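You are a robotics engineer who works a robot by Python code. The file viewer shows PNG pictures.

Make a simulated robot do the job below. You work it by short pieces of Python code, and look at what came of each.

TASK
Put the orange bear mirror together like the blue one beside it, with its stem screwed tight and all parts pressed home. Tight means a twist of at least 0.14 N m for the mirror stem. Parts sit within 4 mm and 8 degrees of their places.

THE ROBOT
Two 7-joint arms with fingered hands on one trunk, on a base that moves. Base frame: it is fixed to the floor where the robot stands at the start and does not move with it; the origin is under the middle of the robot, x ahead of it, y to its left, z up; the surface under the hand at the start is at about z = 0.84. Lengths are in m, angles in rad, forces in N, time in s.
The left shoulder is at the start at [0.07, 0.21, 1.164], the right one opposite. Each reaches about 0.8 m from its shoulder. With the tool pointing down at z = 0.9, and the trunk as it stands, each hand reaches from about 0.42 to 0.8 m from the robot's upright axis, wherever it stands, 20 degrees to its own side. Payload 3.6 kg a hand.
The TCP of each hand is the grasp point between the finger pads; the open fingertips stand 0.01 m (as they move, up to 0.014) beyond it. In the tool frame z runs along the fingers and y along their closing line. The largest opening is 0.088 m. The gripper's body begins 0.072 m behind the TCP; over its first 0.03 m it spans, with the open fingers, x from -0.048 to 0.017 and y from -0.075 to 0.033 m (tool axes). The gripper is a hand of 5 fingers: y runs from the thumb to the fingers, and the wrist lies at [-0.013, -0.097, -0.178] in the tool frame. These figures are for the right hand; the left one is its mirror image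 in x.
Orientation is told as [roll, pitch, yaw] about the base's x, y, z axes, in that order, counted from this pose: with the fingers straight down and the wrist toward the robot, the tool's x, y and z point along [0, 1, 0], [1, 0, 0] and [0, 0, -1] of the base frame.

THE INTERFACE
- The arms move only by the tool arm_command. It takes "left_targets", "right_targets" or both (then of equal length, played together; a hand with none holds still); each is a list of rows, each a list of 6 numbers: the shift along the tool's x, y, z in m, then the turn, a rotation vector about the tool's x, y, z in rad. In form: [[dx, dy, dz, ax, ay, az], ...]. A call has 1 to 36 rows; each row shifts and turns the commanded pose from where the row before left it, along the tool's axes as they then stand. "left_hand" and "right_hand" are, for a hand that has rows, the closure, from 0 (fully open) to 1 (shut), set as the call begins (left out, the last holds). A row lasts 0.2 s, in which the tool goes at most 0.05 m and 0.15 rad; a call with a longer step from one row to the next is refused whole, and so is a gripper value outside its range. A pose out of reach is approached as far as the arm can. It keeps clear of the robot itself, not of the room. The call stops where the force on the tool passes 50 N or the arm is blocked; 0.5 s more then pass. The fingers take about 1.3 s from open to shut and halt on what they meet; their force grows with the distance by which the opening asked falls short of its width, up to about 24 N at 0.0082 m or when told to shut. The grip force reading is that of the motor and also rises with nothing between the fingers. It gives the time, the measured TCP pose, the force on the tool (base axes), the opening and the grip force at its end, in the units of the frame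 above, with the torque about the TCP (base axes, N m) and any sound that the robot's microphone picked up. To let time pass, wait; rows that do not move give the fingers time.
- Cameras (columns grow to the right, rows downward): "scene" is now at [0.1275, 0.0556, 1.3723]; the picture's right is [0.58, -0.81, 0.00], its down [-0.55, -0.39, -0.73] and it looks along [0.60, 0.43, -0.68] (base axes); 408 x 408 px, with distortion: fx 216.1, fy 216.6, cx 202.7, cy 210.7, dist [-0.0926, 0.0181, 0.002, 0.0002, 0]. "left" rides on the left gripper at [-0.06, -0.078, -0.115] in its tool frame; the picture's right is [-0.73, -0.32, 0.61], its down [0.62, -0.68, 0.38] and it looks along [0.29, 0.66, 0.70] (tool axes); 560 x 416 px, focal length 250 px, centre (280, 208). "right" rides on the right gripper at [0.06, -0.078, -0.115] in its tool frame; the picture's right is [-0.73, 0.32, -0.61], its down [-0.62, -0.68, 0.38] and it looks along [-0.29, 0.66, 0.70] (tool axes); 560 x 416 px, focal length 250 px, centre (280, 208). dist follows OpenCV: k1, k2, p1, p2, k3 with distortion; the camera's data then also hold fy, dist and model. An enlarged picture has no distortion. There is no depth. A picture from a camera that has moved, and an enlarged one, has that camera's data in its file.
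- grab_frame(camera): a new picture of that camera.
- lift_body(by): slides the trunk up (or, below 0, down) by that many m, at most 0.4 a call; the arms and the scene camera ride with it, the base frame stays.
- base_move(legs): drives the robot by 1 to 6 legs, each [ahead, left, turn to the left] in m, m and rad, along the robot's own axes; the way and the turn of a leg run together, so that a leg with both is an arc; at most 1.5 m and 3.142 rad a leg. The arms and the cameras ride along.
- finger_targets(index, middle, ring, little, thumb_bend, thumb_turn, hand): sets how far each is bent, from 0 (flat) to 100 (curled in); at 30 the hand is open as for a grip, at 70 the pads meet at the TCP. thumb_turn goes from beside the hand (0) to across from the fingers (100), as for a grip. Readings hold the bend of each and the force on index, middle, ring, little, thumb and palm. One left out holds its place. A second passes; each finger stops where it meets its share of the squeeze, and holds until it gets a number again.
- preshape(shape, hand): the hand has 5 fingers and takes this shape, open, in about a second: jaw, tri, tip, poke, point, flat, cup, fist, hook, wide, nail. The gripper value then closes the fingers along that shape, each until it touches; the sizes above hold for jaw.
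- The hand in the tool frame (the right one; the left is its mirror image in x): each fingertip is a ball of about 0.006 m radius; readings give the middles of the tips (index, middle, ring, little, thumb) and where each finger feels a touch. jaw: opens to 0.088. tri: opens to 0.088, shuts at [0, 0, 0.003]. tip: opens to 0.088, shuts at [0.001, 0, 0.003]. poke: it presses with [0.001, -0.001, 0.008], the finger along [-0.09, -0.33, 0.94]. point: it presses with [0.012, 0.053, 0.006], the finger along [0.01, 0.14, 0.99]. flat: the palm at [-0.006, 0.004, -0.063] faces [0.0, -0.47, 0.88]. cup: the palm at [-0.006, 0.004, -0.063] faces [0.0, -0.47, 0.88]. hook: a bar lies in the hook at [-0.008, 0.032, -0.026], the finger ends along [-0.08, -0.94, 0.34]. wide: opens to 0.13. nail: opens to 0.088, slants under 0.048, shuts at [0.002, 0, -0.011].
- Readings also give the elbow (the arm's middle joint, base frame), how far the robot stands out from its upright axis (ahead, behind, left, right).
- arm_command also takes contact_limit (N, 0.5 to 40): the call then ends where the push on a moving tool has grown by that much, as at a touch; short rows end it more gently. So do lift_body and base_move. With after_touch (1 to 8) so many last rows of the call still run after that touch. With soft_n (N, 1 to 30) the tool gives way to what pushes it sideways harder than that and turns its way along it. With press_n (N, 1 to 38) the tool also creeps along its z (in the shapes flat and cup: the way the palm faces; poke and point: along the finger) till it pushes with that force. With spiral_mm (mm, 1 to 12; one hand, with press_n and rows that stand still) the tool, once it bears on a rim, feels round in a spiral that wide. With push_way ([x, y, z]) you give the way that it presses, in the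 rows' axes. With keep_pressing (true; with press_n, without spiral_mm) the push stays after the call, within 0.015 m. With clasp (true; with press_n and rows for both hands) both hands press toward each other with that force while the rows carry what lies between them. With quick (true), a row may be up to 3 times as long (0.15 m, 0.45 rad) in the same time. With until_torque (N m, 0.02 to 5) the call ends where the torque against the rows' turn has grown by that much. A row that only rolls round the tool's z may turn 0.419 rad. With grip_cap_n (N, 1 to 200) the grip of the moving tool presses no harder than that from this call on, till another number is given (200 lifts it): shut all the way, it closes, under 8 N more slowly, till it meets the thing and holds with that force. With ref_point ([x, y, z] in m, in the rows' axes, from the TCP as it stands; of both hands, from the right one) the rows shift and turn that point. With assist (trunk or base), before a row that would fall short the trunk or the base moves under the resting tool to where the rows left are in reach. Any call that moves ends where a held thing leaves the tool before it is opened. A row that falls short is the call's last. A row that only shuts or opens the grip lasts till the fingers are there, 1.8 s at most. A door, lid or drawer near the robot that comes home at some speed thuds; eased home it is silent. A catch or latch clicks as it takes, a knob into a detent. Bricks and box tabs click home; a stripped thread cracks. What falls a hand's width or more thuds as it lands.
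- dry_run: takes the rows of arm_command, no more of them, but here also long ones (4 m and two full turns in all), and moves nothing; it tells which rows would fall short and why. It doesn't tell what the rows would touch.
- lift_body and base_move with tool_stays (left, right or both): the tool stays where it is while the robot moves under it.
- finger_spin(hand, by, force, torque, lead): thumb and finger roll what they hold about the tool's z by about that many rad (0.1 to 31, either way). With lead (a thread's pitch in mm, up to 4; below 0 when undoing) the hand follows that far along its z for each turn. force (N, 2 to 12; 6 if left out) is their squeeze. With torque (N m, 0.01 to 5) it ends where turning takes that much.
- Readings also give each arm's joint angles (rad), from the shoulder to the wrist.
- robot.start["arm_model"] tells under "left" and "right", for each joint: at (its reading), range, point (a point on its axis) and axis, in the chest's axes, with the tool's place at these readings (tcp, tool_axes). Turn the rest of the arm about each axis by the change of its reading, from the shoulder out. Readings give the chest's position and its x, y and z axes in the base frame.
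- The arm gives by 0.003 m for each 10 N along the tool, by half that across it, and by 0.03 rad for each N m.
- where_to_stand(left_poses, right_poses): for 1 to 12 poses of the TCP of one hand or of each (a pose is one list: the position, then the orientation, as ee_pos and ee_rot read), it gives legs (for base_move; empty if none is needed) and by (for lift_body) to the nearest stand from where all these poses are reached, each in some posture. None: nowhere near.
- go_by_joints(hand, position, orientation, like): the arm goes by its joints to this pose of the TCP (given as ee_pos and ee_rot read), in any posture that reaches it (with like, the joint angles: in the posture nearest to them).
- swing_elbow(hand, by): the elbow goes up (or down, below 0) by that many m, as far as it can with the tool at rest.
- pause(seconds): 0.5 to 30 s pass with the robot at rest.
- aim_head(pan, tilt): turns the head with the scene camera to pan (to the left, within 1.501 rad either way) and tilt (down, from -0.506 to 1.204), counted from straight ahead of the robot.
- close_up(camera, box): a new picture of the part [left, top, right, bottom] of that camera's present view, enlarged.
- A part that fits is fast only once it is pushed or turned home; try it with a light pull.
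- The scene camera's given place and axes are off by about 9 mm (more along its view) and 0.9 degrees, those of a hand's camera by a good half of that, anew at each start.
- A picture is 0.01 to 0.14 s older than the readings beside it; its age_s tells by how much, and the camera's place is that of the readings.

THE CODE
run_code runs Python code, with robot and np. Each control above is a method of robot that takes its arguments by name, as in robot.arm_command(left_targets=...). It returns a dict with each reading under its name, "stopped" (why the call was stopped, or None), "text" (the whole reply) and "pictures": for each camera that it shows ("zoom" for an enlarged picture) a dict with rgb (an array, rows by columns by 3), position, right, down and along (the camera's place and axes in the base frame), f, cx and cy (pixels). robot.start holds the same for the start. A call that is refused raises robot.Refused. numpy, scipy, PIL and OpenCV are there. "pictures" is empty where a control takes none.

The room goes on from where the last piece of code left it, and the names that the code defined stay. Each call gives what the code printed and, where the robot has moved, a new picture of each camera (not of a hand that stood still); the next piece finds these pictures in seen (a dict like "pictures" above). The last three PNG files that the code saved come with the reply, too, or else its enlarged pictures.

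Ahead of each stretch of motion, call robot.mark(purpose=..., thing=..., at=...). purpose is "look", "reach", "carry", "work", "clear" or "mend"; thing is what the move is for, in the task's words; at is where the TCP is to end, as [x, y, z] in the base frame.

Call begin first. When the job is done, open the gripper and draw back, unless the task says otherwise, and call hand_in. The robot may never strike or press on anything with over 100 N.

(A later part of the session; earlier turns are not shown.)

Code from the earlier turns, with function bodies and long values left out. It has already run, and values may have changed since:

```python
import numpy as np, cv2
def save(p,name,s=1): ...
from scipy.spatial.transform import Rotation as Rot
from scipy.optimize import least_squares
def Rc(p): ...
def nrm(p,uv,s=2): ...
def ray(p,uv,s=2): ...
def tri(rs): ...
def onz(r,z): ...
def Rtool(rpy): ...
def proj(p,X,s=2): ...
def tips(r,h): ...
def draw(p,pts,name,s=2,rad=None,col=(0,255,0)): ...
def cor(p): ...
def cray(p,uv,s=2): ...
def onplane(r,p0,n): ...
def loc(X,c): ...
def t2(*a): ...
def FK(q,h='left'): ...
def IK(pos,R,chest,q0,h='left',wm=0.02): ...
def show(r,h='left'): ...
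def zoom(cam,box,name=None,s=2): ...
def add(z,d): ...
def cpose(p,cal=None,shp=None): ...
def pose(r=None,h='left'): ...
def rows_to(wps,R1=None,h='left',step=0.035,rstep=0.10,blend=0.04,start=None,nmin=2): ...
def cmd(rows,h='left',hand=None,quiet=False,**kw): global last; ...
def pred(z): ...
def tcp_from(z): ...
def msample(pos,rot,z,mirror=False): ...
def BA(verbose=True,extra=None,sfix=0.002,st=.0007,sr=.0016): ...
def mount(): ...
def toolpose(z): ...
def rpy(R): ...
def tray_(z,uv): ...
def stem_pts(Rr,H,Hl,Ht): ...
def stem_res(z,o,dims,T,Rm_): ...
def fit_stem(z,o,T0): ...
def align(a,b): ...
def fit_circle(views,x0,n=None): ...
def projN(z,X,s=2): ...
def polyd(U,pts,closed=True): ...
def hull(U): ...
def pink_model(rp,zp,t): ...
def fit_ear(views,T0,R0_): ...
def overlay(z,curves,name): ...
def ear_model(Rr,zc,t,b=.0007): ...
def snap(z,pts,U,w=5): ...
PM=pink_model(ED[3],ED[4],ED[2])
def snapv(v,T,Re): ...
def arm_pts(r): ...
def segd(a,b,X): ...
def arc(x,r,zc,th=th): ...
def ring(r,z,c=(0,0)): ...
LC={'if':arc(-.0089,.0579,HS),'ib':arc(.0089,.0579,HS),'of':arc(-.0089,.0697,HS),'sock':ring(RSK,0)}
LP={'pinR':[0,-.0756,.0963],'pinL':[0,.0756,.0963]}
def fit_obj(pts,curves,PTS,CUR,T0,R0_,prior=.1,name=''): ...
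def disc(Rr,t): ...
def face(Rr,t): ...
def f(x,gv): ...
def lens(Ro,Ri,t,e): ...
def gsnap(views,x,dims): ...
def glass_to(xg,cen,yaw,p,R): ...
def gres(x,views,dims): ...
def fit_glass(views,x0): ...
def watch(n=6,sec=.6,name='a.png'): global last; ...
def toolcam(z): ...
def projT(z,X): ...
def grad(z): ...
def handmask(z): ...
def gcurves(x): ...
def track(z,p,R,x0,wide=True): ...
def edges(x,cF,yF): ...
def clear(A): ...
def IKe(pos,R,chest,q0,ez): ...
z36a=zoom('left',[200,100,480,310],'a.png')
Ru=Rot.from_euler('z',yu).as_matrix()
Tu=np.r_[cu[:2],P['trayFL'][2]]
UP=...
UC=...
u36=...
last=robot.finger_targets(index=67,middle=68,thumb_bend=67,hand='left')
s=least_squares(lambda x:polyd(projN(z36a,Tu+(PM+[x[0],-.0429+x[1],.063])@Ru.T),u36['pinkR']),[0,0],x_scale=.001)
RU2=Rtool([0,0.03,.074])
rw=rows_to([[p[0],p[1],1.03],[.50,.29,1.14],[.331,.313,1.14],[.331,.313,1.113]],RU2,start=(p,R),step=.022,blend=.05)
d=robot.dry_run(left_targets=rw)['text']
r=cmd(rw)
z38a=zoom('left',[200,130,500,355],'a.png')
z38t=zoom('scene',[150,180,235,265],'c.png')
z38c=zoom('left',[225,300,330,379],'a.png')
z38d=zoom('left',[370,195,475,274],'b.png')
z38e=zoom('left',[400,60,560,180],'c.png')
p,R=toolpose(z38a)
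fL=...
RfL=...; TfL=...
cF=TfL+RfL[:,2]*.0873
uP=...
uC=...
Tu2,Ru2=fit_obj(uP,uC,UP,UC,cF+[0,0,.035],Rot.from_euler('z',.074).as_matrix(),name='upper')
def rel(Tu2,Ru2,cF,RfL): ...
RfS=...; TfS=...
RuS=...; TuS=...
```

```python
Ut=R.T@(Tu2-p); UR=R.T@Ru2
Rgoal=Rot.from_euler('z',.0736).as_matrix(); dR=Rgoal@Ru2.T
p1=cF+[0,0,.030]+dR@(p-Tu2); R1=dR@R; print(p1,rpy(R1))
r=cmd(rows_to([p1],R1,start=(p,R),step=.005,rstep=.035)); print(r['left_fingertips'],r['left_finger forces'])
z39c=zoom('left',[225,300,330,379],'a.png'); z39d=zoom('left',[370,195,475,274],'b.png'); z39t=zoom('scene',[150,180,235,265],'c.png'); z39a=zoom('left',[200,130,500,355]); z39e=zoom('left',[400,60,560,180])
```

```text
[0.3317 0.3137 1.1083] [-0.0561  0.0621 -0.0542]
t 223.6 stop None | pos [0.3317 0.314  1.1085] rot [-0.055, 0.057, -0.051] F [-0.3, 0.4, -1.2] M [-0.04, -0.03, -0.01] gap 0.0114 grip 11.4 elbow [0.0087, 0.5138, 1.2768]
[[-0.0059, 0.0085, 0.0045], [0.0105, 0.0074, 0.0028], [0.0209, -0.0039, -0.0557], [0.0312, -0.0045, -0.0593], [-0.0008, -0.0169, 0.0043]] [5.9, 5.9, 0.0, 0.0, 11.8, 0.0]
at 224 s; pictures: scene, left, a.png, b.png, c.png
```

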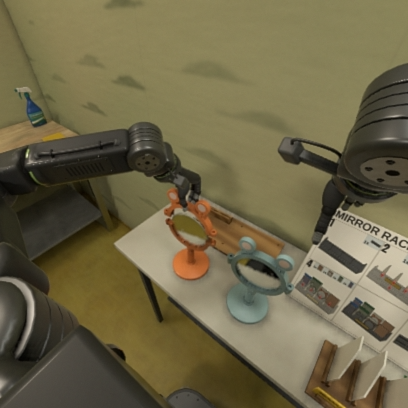

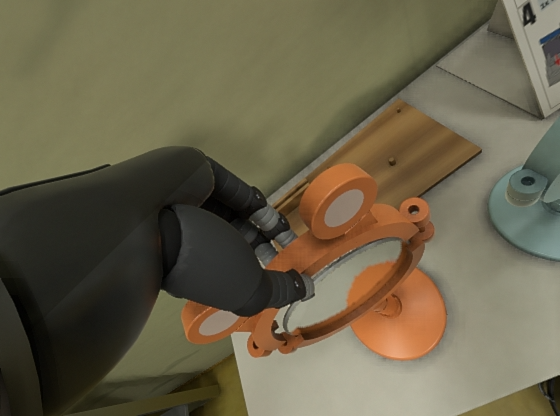

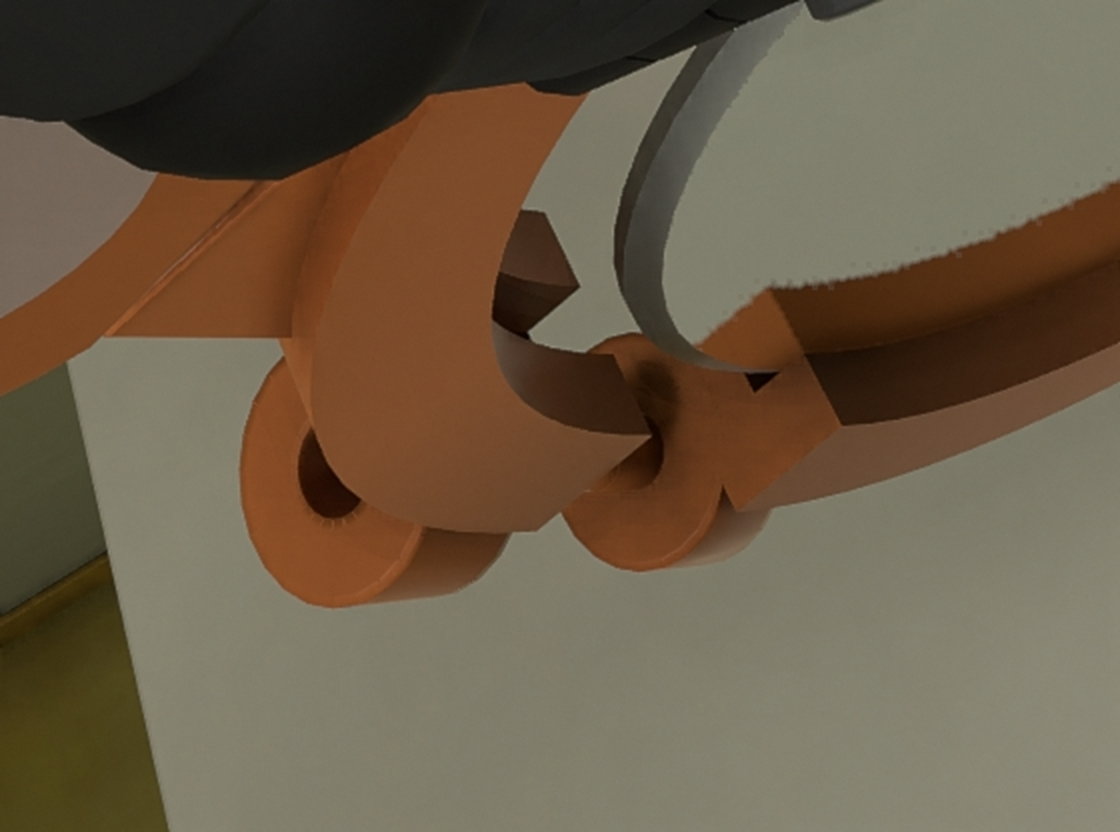

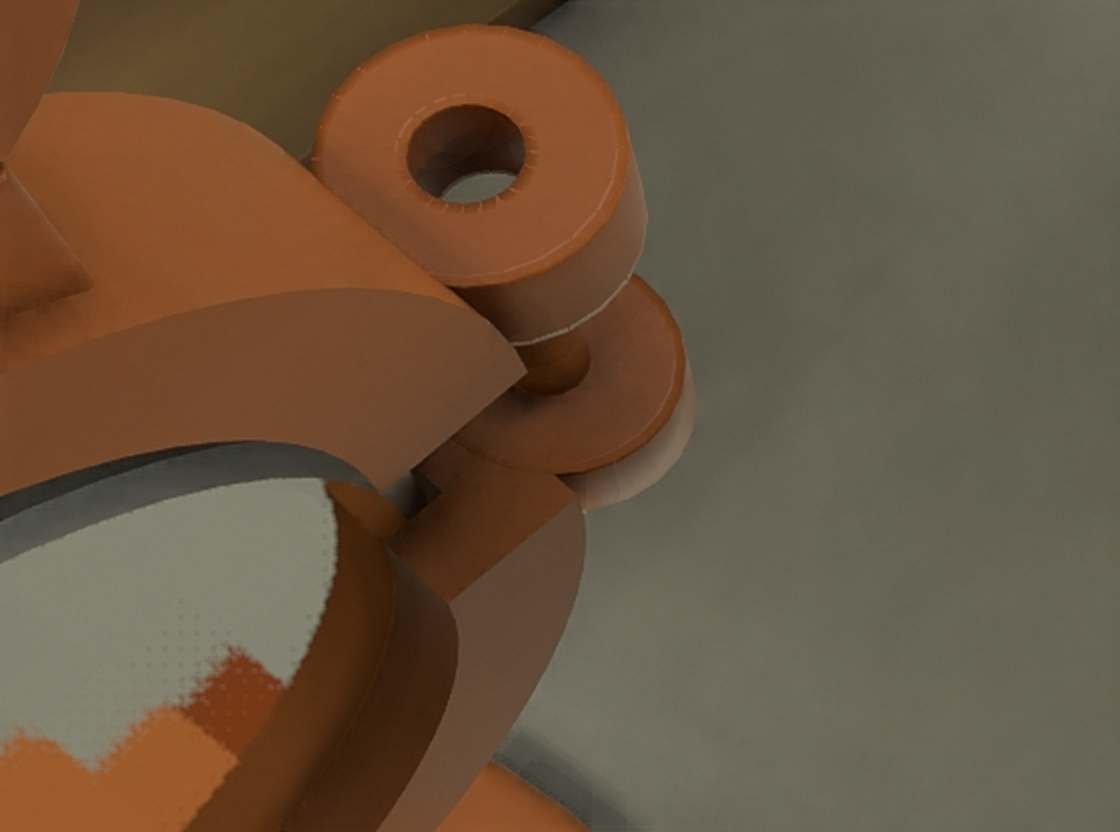

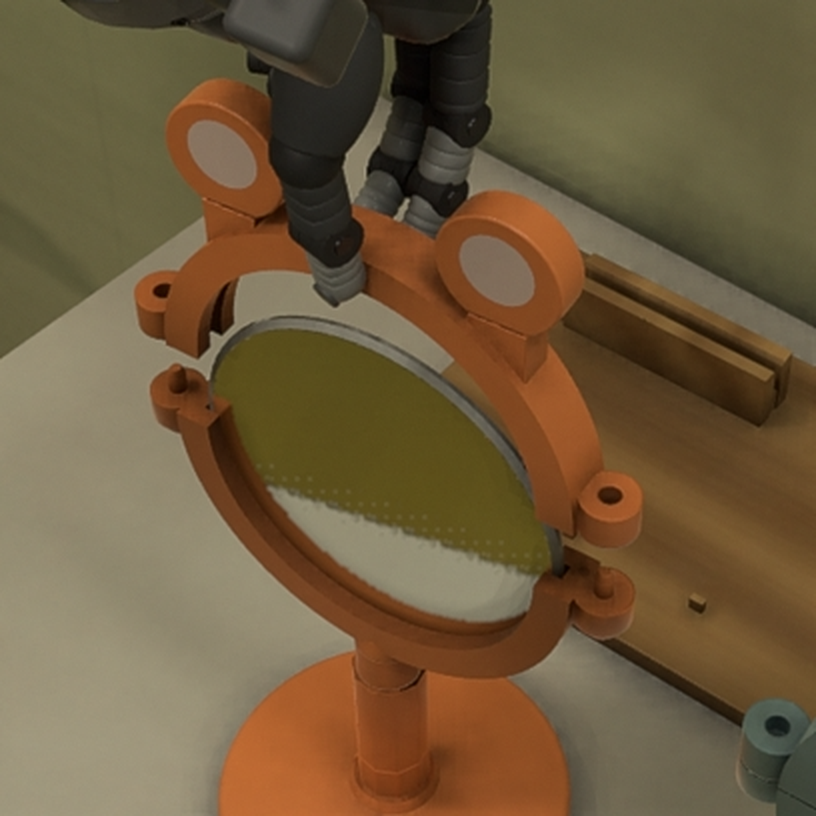

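```python
p,R=toolpose(z39c); print(p,rpy(R))
LC['lugR']=ring(.0089,.0873,(0,-.0756)); LC['lugL']=ring(.0089,.0873,(0,.0756))
fL=[(z39d,{'Rof':(577,493),'Rif':(451,600),'Rg_of':(441,492)}),(z39c,{'Lif':(842,426),'Lof':(736,511),'Lg_of':(756,392)})]
TfL,RfL=fit_obj(fL,[(z39d,{'of':[(586,540),(570,620),(530,705),(460,810)]}),(z39c,{'of':[(850,487),(980,447),(1100,393)]})],LP,LC,TfL,Rot.from_euler('z',.074).as_matrix(),prior=.004,name='lower'); cF=TfL+RfL[:,2]*.0873; print(cF)
Tu3=p+R@Ut; Ru3=R@UR; print(Tu3,Rot.from_matrix(Ru3).as_euler('xyz'))
Rv=Rot.from_euler('z',Rot.from_matrix(RfL).as_euler('xyz')[2]).as_matrix(); rel(Tu3,Ru3,cF,Rv)
TfS,RfS=fit_obj([(z39t,{'pinL':(177,368),'Lif':(208,427),'Lof':(180,412),'pinR':(603,570),'Rif':(534,585),'Rof':(569,603),'Rg_of':(560,578),'Rg_ob':(569,567)})],[],LP,LC,TfL,Rv,prior=.002,name='lower scene')
TuS,RuS=fit_obj([(z39t,{'holeL':(162,290),'holeR':(610,494),'Lfi':(198,358),'Lfo':(166,342),'Rfi':(534,520),'Rfo':(572,537)})],[(z39t,{'pinkR':[(459,255),(480,235),(518,250),(535,285),(512,305),(473,286)],'pinkL':[(188,140),(208,121),(243,138),(257,170),(235,188),(200,170)]})],UP,UC,Tu3,Ru3,name='upper scene')
cS=TfS+RfS[:,2]*.0873; d=TuS-np.array(cpose(z39t)[0]); TuS2=TuS+d/d[2]*((cS[2]+Tu3[2]-cF[2])-TuS[2])
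rel(TuS2,RuS,cS,Rot.from_euler('z',Rot.from_matrix(RfS).as_euler('xyz')[2]).as_matrix())
```

```text
[0.33   0.3139 1.1079] [-0.056   0.0588 -0.0519]
lower T [0.3247 0.3138 0.9235] rpy [-0.0052  0.0096  0.0746] rms 1.32 sd [0.0002 0.0004 0.0003 0.0058 0.0028 0.0014]
[0.3255 0.3144 1.0108]
[0.3254 0.3144 1.04  ] [-0.0003 -0.0033  0.0759]
 hole vs pin [-0.2  0.  29.2]
 hole vs pin [ 0.   0.  29.2]
 rel rpy [-0.0003 -0.0033  0.0014]
lower scene T [0.3286 0.3155 0.9203] rpy [ 0.0004 -0.      0.0743] rms 0.73 sd [0.0013 0.0012 0.0019 0.0036 0.004  0.0031]
upper scene T [0.3254 0.3133 1.0414] rpy [-0.0011  0.0039  0.0691] rms 1.31 sd [0.0011 0.001  0.0015 0.0045 0.0055 0.0049]
 hole vs pin [ 0.5  0.6 29.1]
 hole vs pin [-0.3  0.6 29.3]
 rel rpy [-0.0011  0.0039 -0.0052]
at 224 s; pictures: none, as the robot has not moved
```

```python
dn=R.T@np.array([0,0,-1.])
r=cmd([list(dn*.003)+[0,0,0]]*5+[list(dn*.0015)+[0,0,0]]*13,contact_limit=6); print(r['left_fingertips'],r['left_finger forces'],r['text'].split('head pan')[1])
z40c=zoom('left',[225,300,330,379],'a.png'); z40d=zoom('left',[360,185,465,264],'b.png'); z40t=zoom('scene',[150,180,235,265],'c.png')
```

```text
t 227.8 stop stopped in row 18 (left hand): the force on the tool changed by as much as was asked; the commanded pose now lies on the row's line, as far along as the tool got | pos [0.3299 0.3132 1.078 ] rot [-0.055, 0.057, -0.051] F [-3.5, 0.9, 2.3] M [0.01, -0.01, 0.01] gap 0.0128 grip 5.8 elbow [0.0066, 0.5125, 1.2682]
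[[-0.0052, 0.0122, 0.0046], [0.0089, 0.0091, 0.0041], [0.0209, -0.0039, -0.0557], [0.0312, -0.0045, -0.0593], [-0.0002, -0.0161, 0.004]] [2.3, 1.9, 0.0, 0.0, 7.0, 0.1] , tilt: [0.62, 0.745]
heard: snap
stopped in row 18 (left hand): the force on the tool changed by as much as was asked; the commanded pose now lies on the row's line, as far along as the tool got
at 228 s; pictures: scene, left, a.png, b.png, c.png
```

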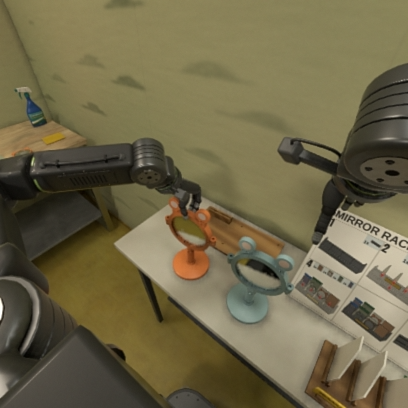

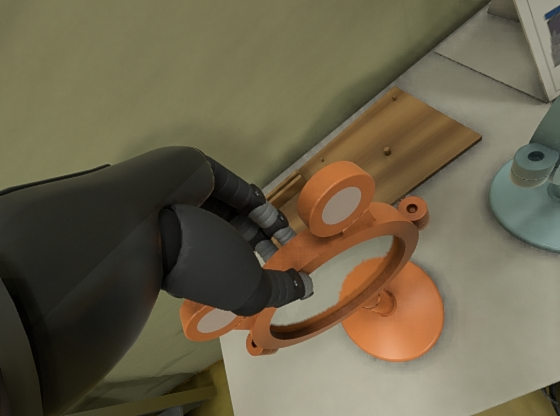

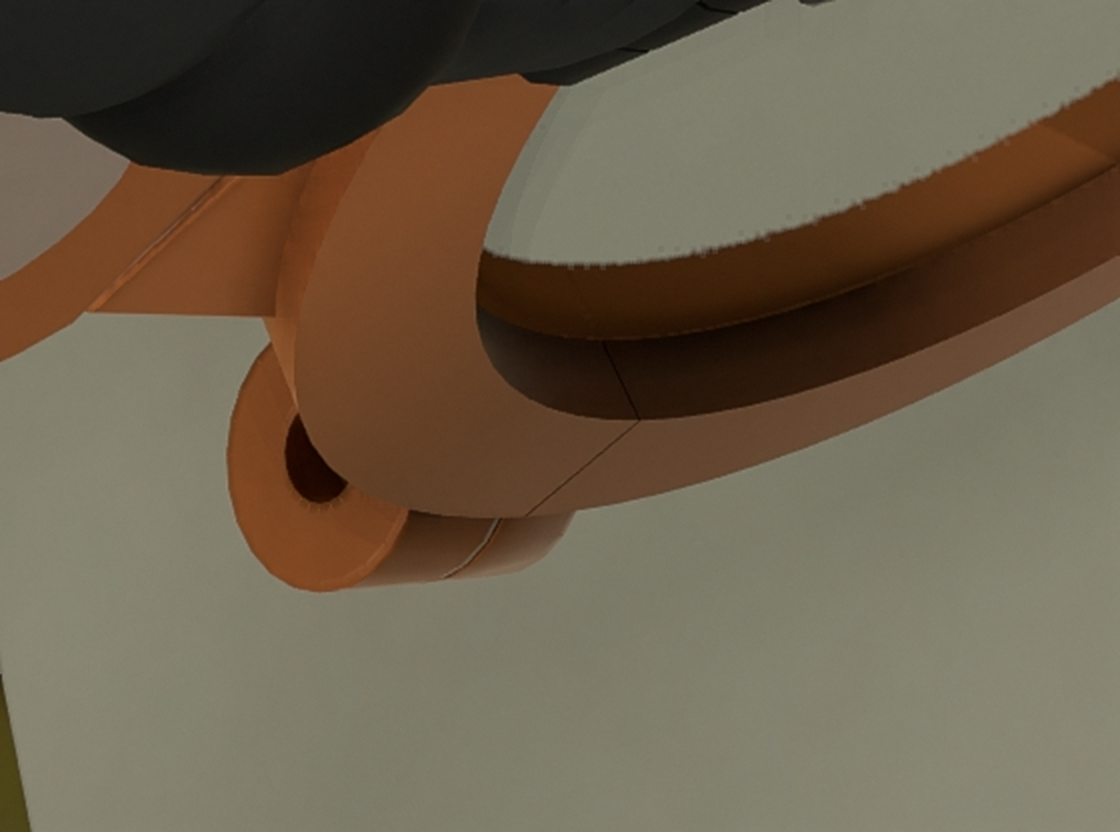

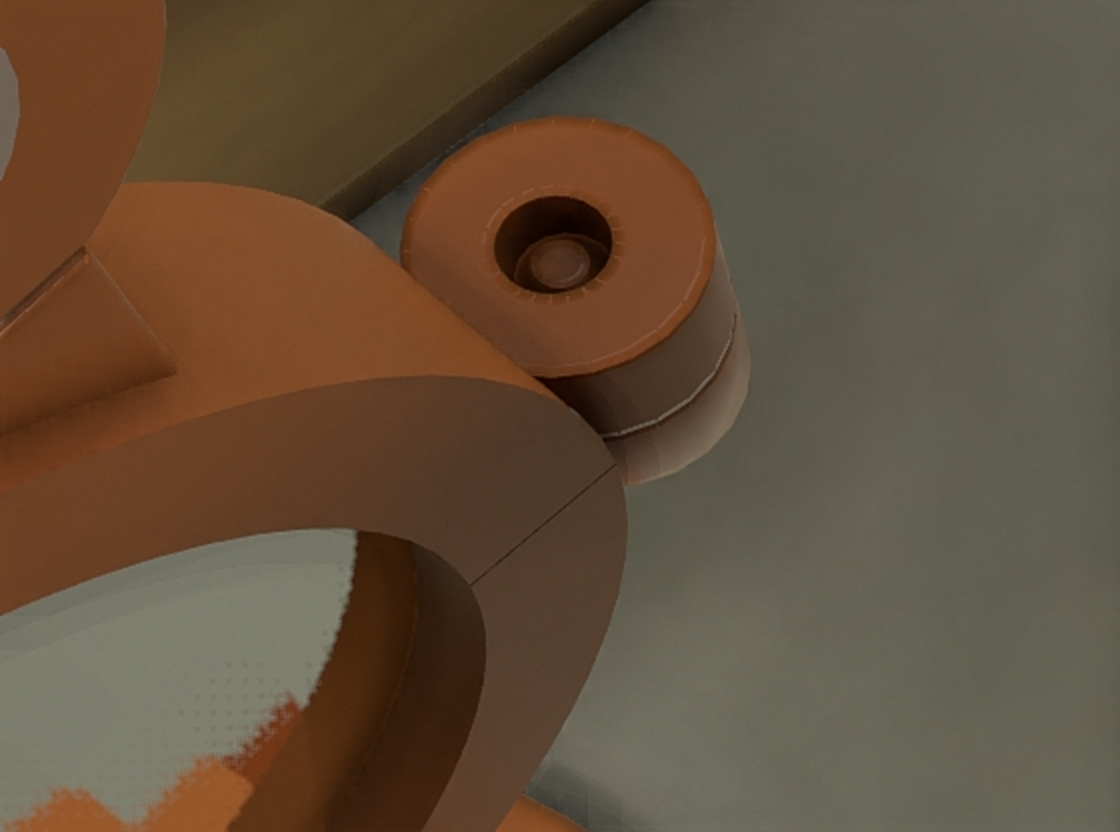

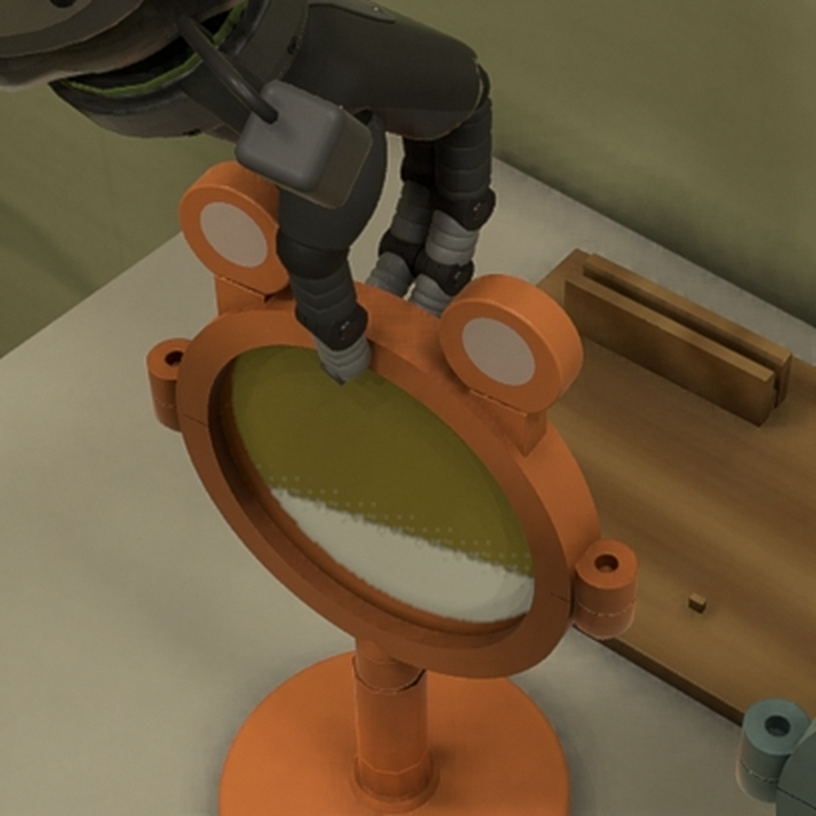

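```python
import inspect
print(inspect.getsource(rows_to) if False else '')
p,R=pose()
print(p,R)
show(last)
zoom('scene',[150,180,300,330],'a.png')
```

```text
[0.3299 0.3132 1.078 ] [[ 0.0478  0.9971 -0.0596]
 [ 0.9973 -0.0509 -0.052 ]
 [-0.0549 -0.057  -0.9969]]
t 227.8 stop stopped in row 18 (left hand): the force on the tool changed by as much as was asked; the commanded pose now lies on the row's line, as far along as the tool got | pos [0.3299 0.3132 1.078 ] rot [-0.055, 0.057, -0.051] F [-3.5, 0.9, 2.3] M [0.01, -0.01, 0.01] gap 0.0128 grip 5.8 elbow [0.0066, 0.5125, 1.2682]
at 228 s; pictures: a.png
```

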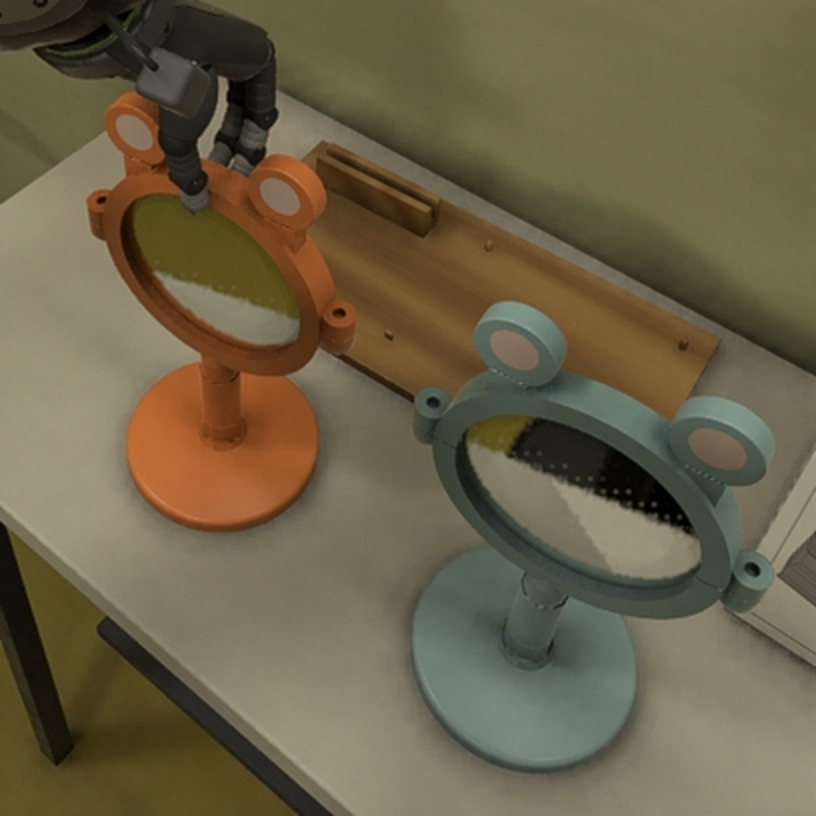

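```python
robot.mark(purpose='clear',thing='upper frame half',at=[0.27,0.42,1.21])
last=robot.finger_targets(index=55,middle=55,thumb_bend=54,hand='left')
show(last)
print(last['text'][:1500])
p,R=pose()
rw=rows_to([p+np.array([0,0,0.07]),np.array([0.27,0.42,1.21])])
print(len(rw))
print(robot.dry_run(left_targets=rw)['text'])
zoom('scene',[150,180,300,330],'a.png')
```

```text
t 229.3 stop None | pos [0.3297 0.3129 1.0777] rot [-0.055, 0.057, -0.051] F [-0.6, -0.6, -0.5] M [0.01, -0.01, -0.01] gap 0.0325 grip 0.0 elbow [0.0066, 0.5125, 1.2682]
time: 229.3
left_ee_pos: [0.3297, 0.3129, 1.0777]
left_ee_rot: [-0.055, 0.057, -0.051]
left_ft_force: [-0.6, -0.6, -0.5]
left_mean force: [-0.91, 0.13, 0.07]
left_moment: [0.01, -0.01, -0.01]
left_finger_gap: 0.0325
left_grip_force: 0.0
left_shape: fingers
left_bend: [55.0, 54.0, 100.0, 100.0, 54.0, 100.0]
left_finger forces: [0.0, 0.0, 0.0, 0.1, 0.0, 0.1]
left_fingertips: [[-0.0045, 0.0225, 0.0034], [0.0103, 0.0231, 0.0036], [0.0209, -0.0039, -0.0557], [0.0312, -0.0045, -0.0593], [0.0016, -0.0244, 0.0009]]
left_joint angles: [1.597, 1.48, -1.625, 2.215, 1.185, -1.072, 0.803]
left_elbow: [0.0066, 0.5125, 1.2682]
right_ee_pos: [0.316, 0.0287, 1.2397]
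right_ee_rot: [0.0, 0.002, -0.004]
right_ft_force: [0.5, 0.6, 0.8]
right_mean force: [0.03, 0.02, -0.01]
right_moment: [0.0, 0.0, -0.04]
right_finger_gap: 0.0877
right_grip_force: 0.1
right_shape: jaw
right_bend: [30.0, 30.0, 30.0, 30.0, 30.0, 97.0]
right_finger forces: [0.1, 0.1, 0.0, 0.1, 0.0, 0.0]
right_fingertips: [[0.0053, 0.0487, 0.0019], [-0.0086, 0.0501, 0.003], [-0.0222, 0.0498, 0.0001], [-0.0359, 0.0477, -0.0163], [-0.0002, -0.05, 0.001]]
right_joint angles: [2.255, 0.302, -1.744, 1.967, 1.541, -1.408, 1.667]
right_elbow: [0.1859, -0.2711, 1.4568]
trunk travel left (down, up): [-0.805, 0.135]
robot x, y, heading: [-0.123, 0.0021, -0.005]
stands out: [0.505, 0.267, 0.581, 0.329]
chest position: [-0.1164, 0.0008, 1.2694]
chest axes: [[1.0, -0.0023, -0.0022], [0.0023, 1.0, -0.0014], [0.0022, 0.0014, 1.0]]
head pan, tilt: [0
8
every row is in reach
left fingertips at the last pose, as now bent (base frame): [[0.294, 0.415, 1.205], [0.295, 0.43, 1.204], [0.272, 0.445, 1.263], [0.272, 0.455, 1.267], [0.248, 0.424, 1.209]]
at 229 s; pictures: scene, left, a.png
```

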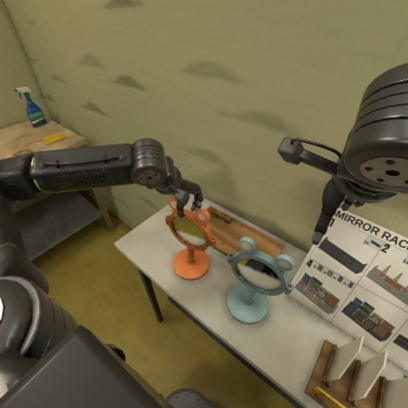

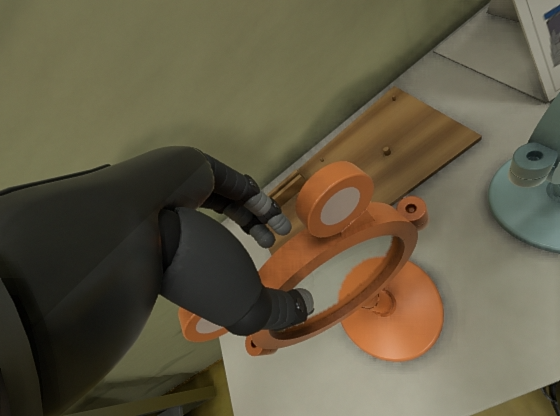

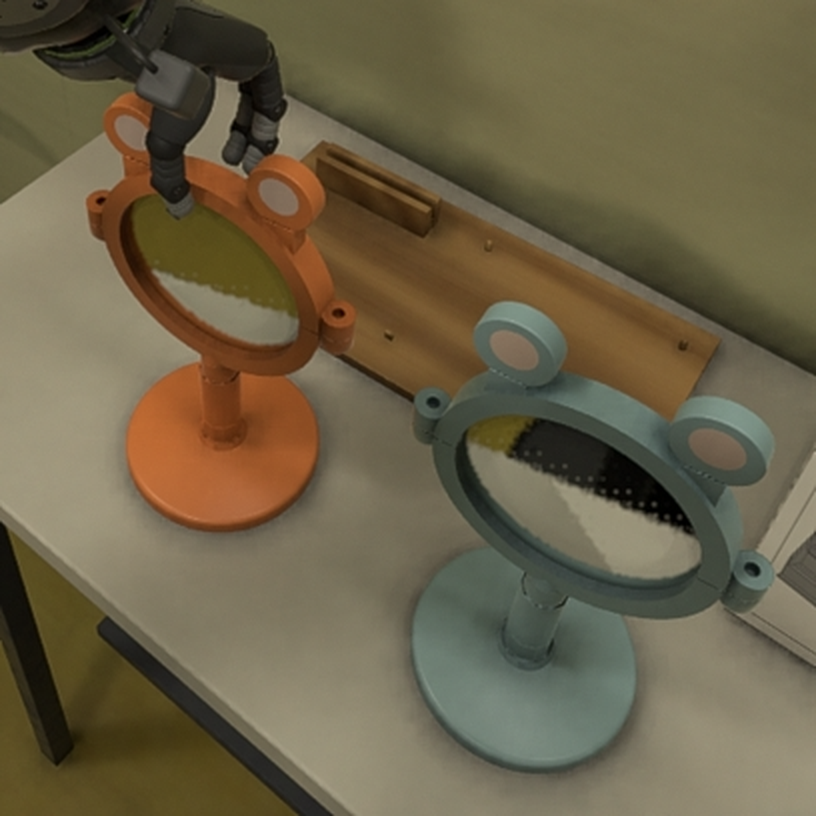

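```python
p,R=pose()
rw=rows_to([p+np.array([0,0,0.075])],step=0.025)
last=cmd(rw)
show(last)
if last['stopped'] is None:
    rw=rows_to([np.array([0.26,0.40,1.22])],step=0.025)
    last=cmd(rw,hand=0)
    show(last)
zoom('scene',[150,180,300,330],'a.png')
zoom('scene',[155,190,235,270],'b.png')
```

```text
t 230.7 stop None | pos [0.333  0.3128 1.1522] rot [-0.055, 0.057, -0.051] F [0.3, 0.0, 0.4] M [-0.01, -0.01, -0.04] gap 0.0324 grip 0.1 elbow [0.0144, 0.5106, 1.2819]
t 230.7 stop None | pos [0.333  0.3128 1.1522] rot [-0.055, 0.057, -0.051] F [0.3, 0.0, 0.4] M [-0.01, -0.01, -0.04] gap 0.0324 grip 0.1 elbow [0.0144, 0.5106, 1.2819]
t 232.8 stop None | pos [0.2606 0.3994 1.2208] rot [-0.057, 0.057, -0.054] F [0.6, -0.6, 0.4] M [0.0, 0.0, 0.02] gap 0.0807 grip 0.1 elbow [-0.0779, 0.5188, 1.2849]
t 232.8 stop None | pos [0.2606 0.3994 1.2208] rot [-0.057, 0.057, -0.054] F [0.6, -0.6, 0.4] M [0.0, 0.0, 0.02] gap 0.0807 grip 0.1 elbow [-0.0779, 0.5188, 1.2849]
at 234 s; pictures: scene, left, a.png, b.png
```

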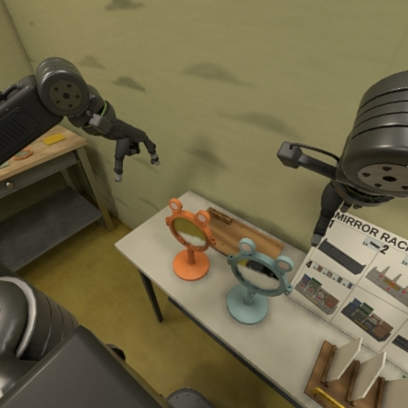

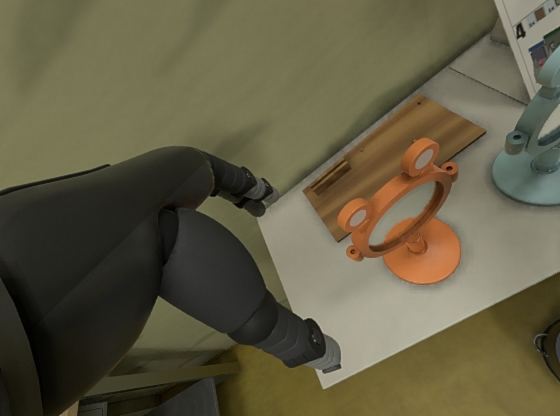

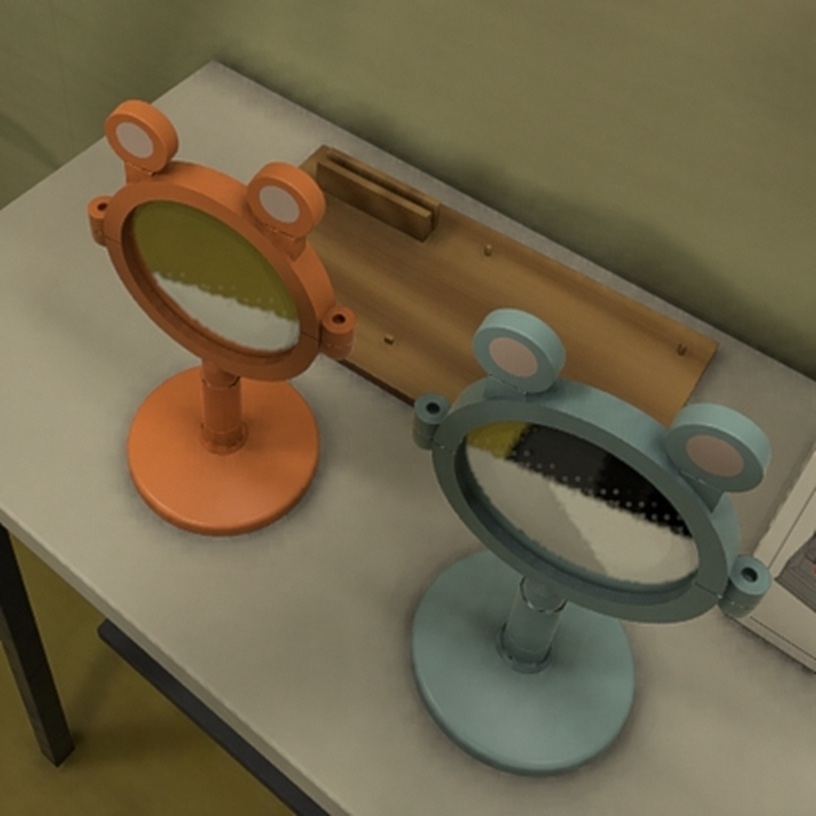

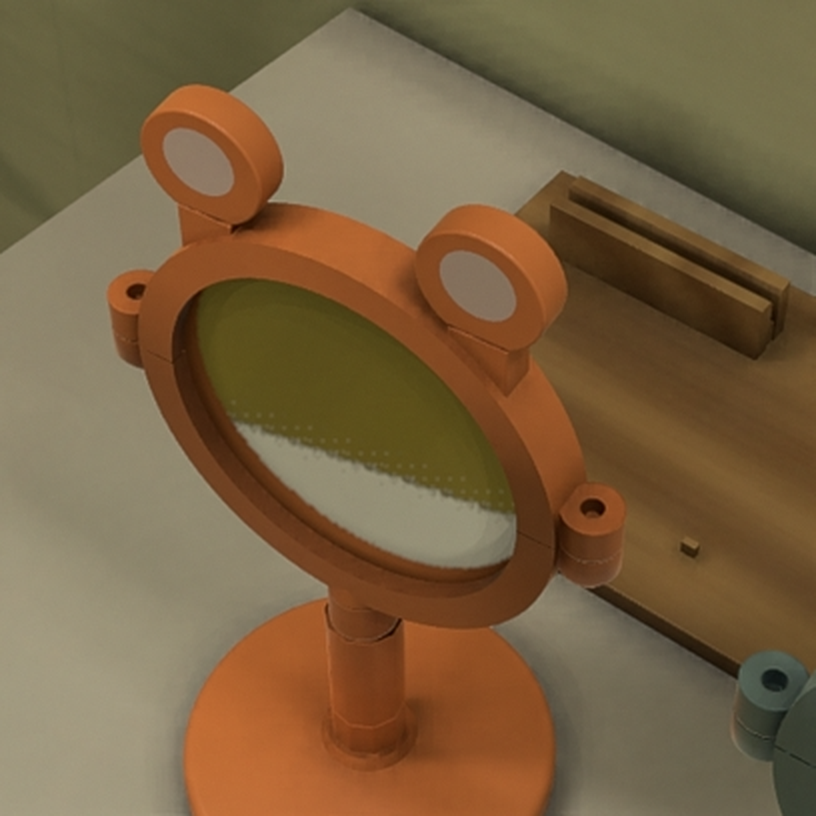

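```python
zoom('scene',[218,228,298,308],'a.png')
zoom('left',[330,130,480,290],'b.png')
zoom('scene',[176,235,210,275],'c.png')
```

```text
at 237 s; pictures: a.png, b.png, c.png
```

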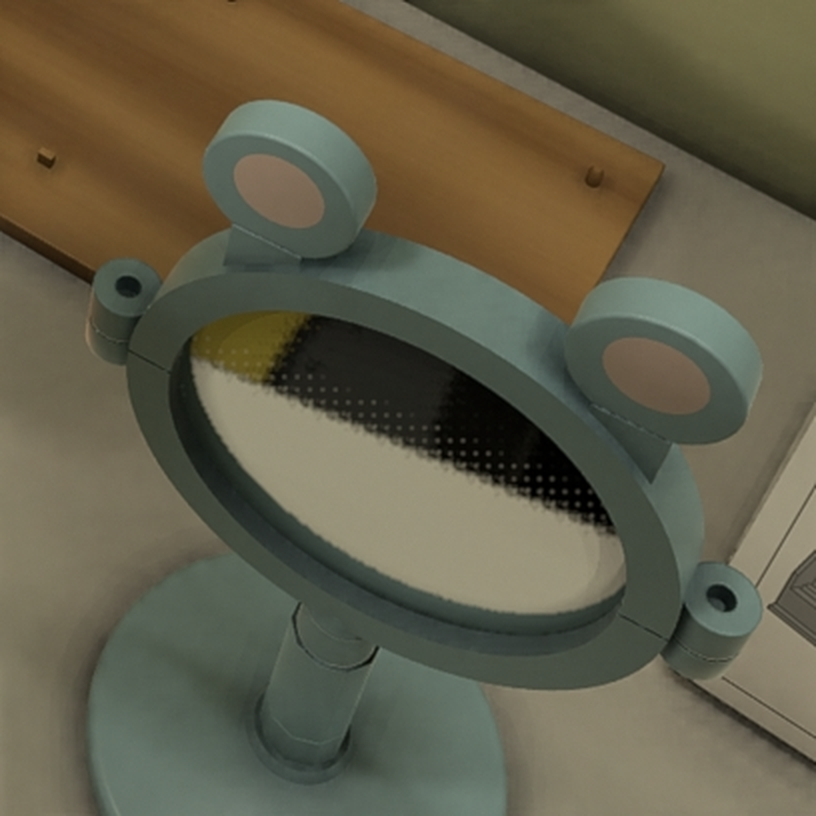

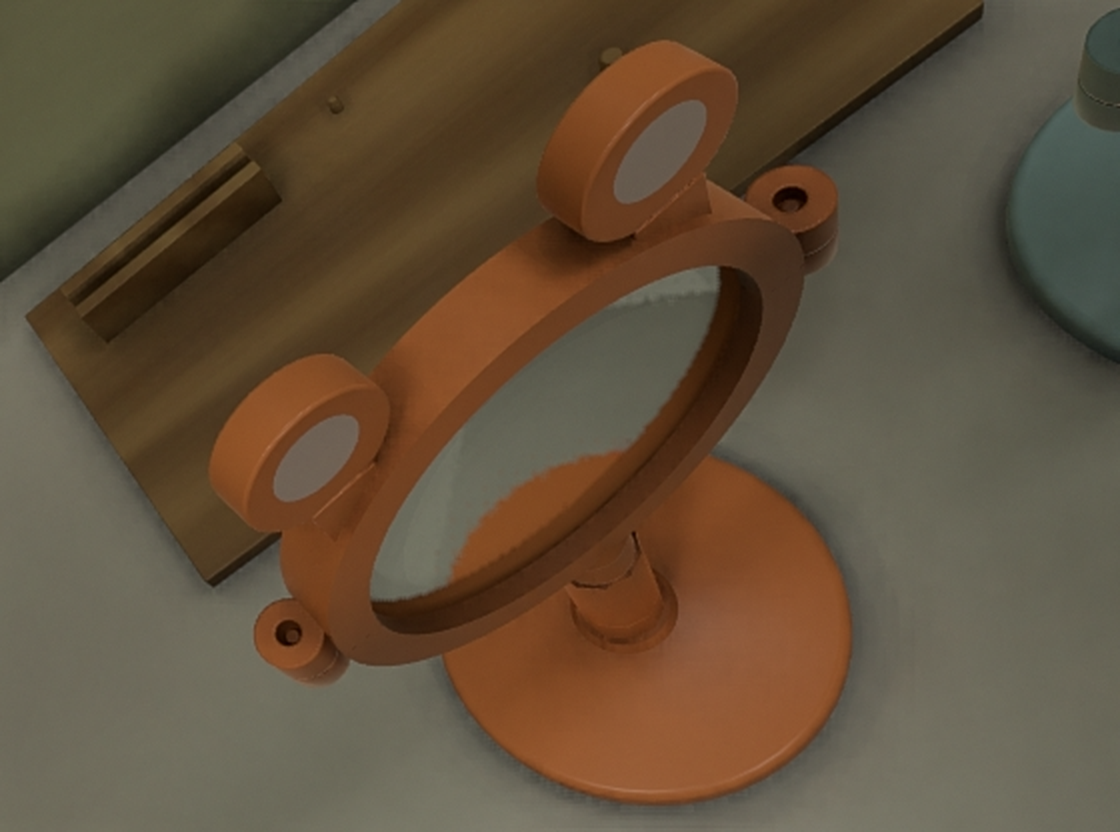

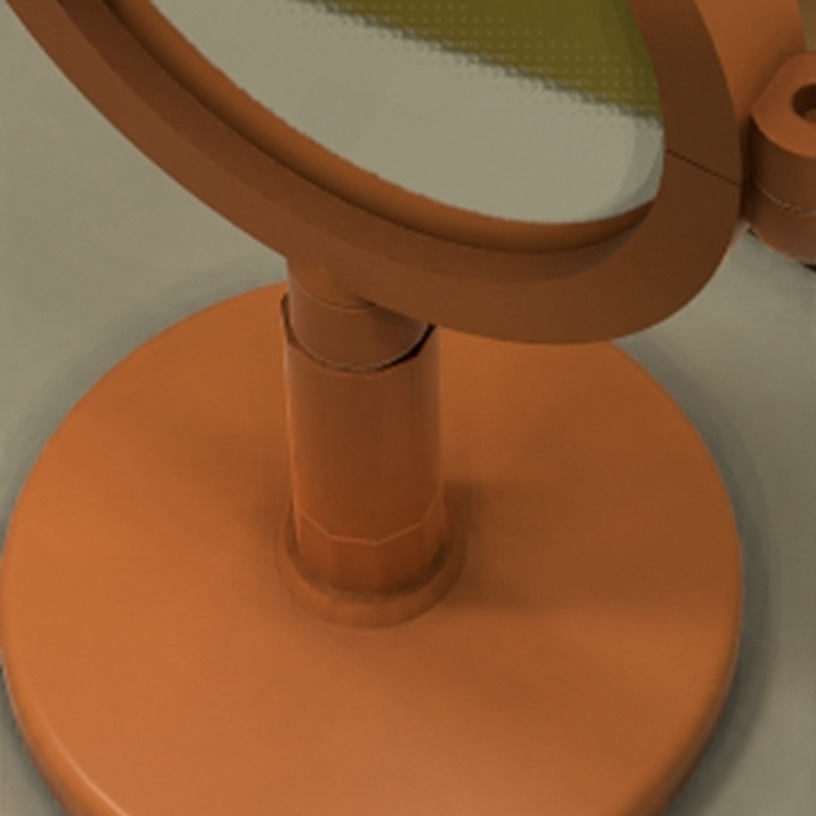

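Request:
hand_in()

```text
Handed in.
```

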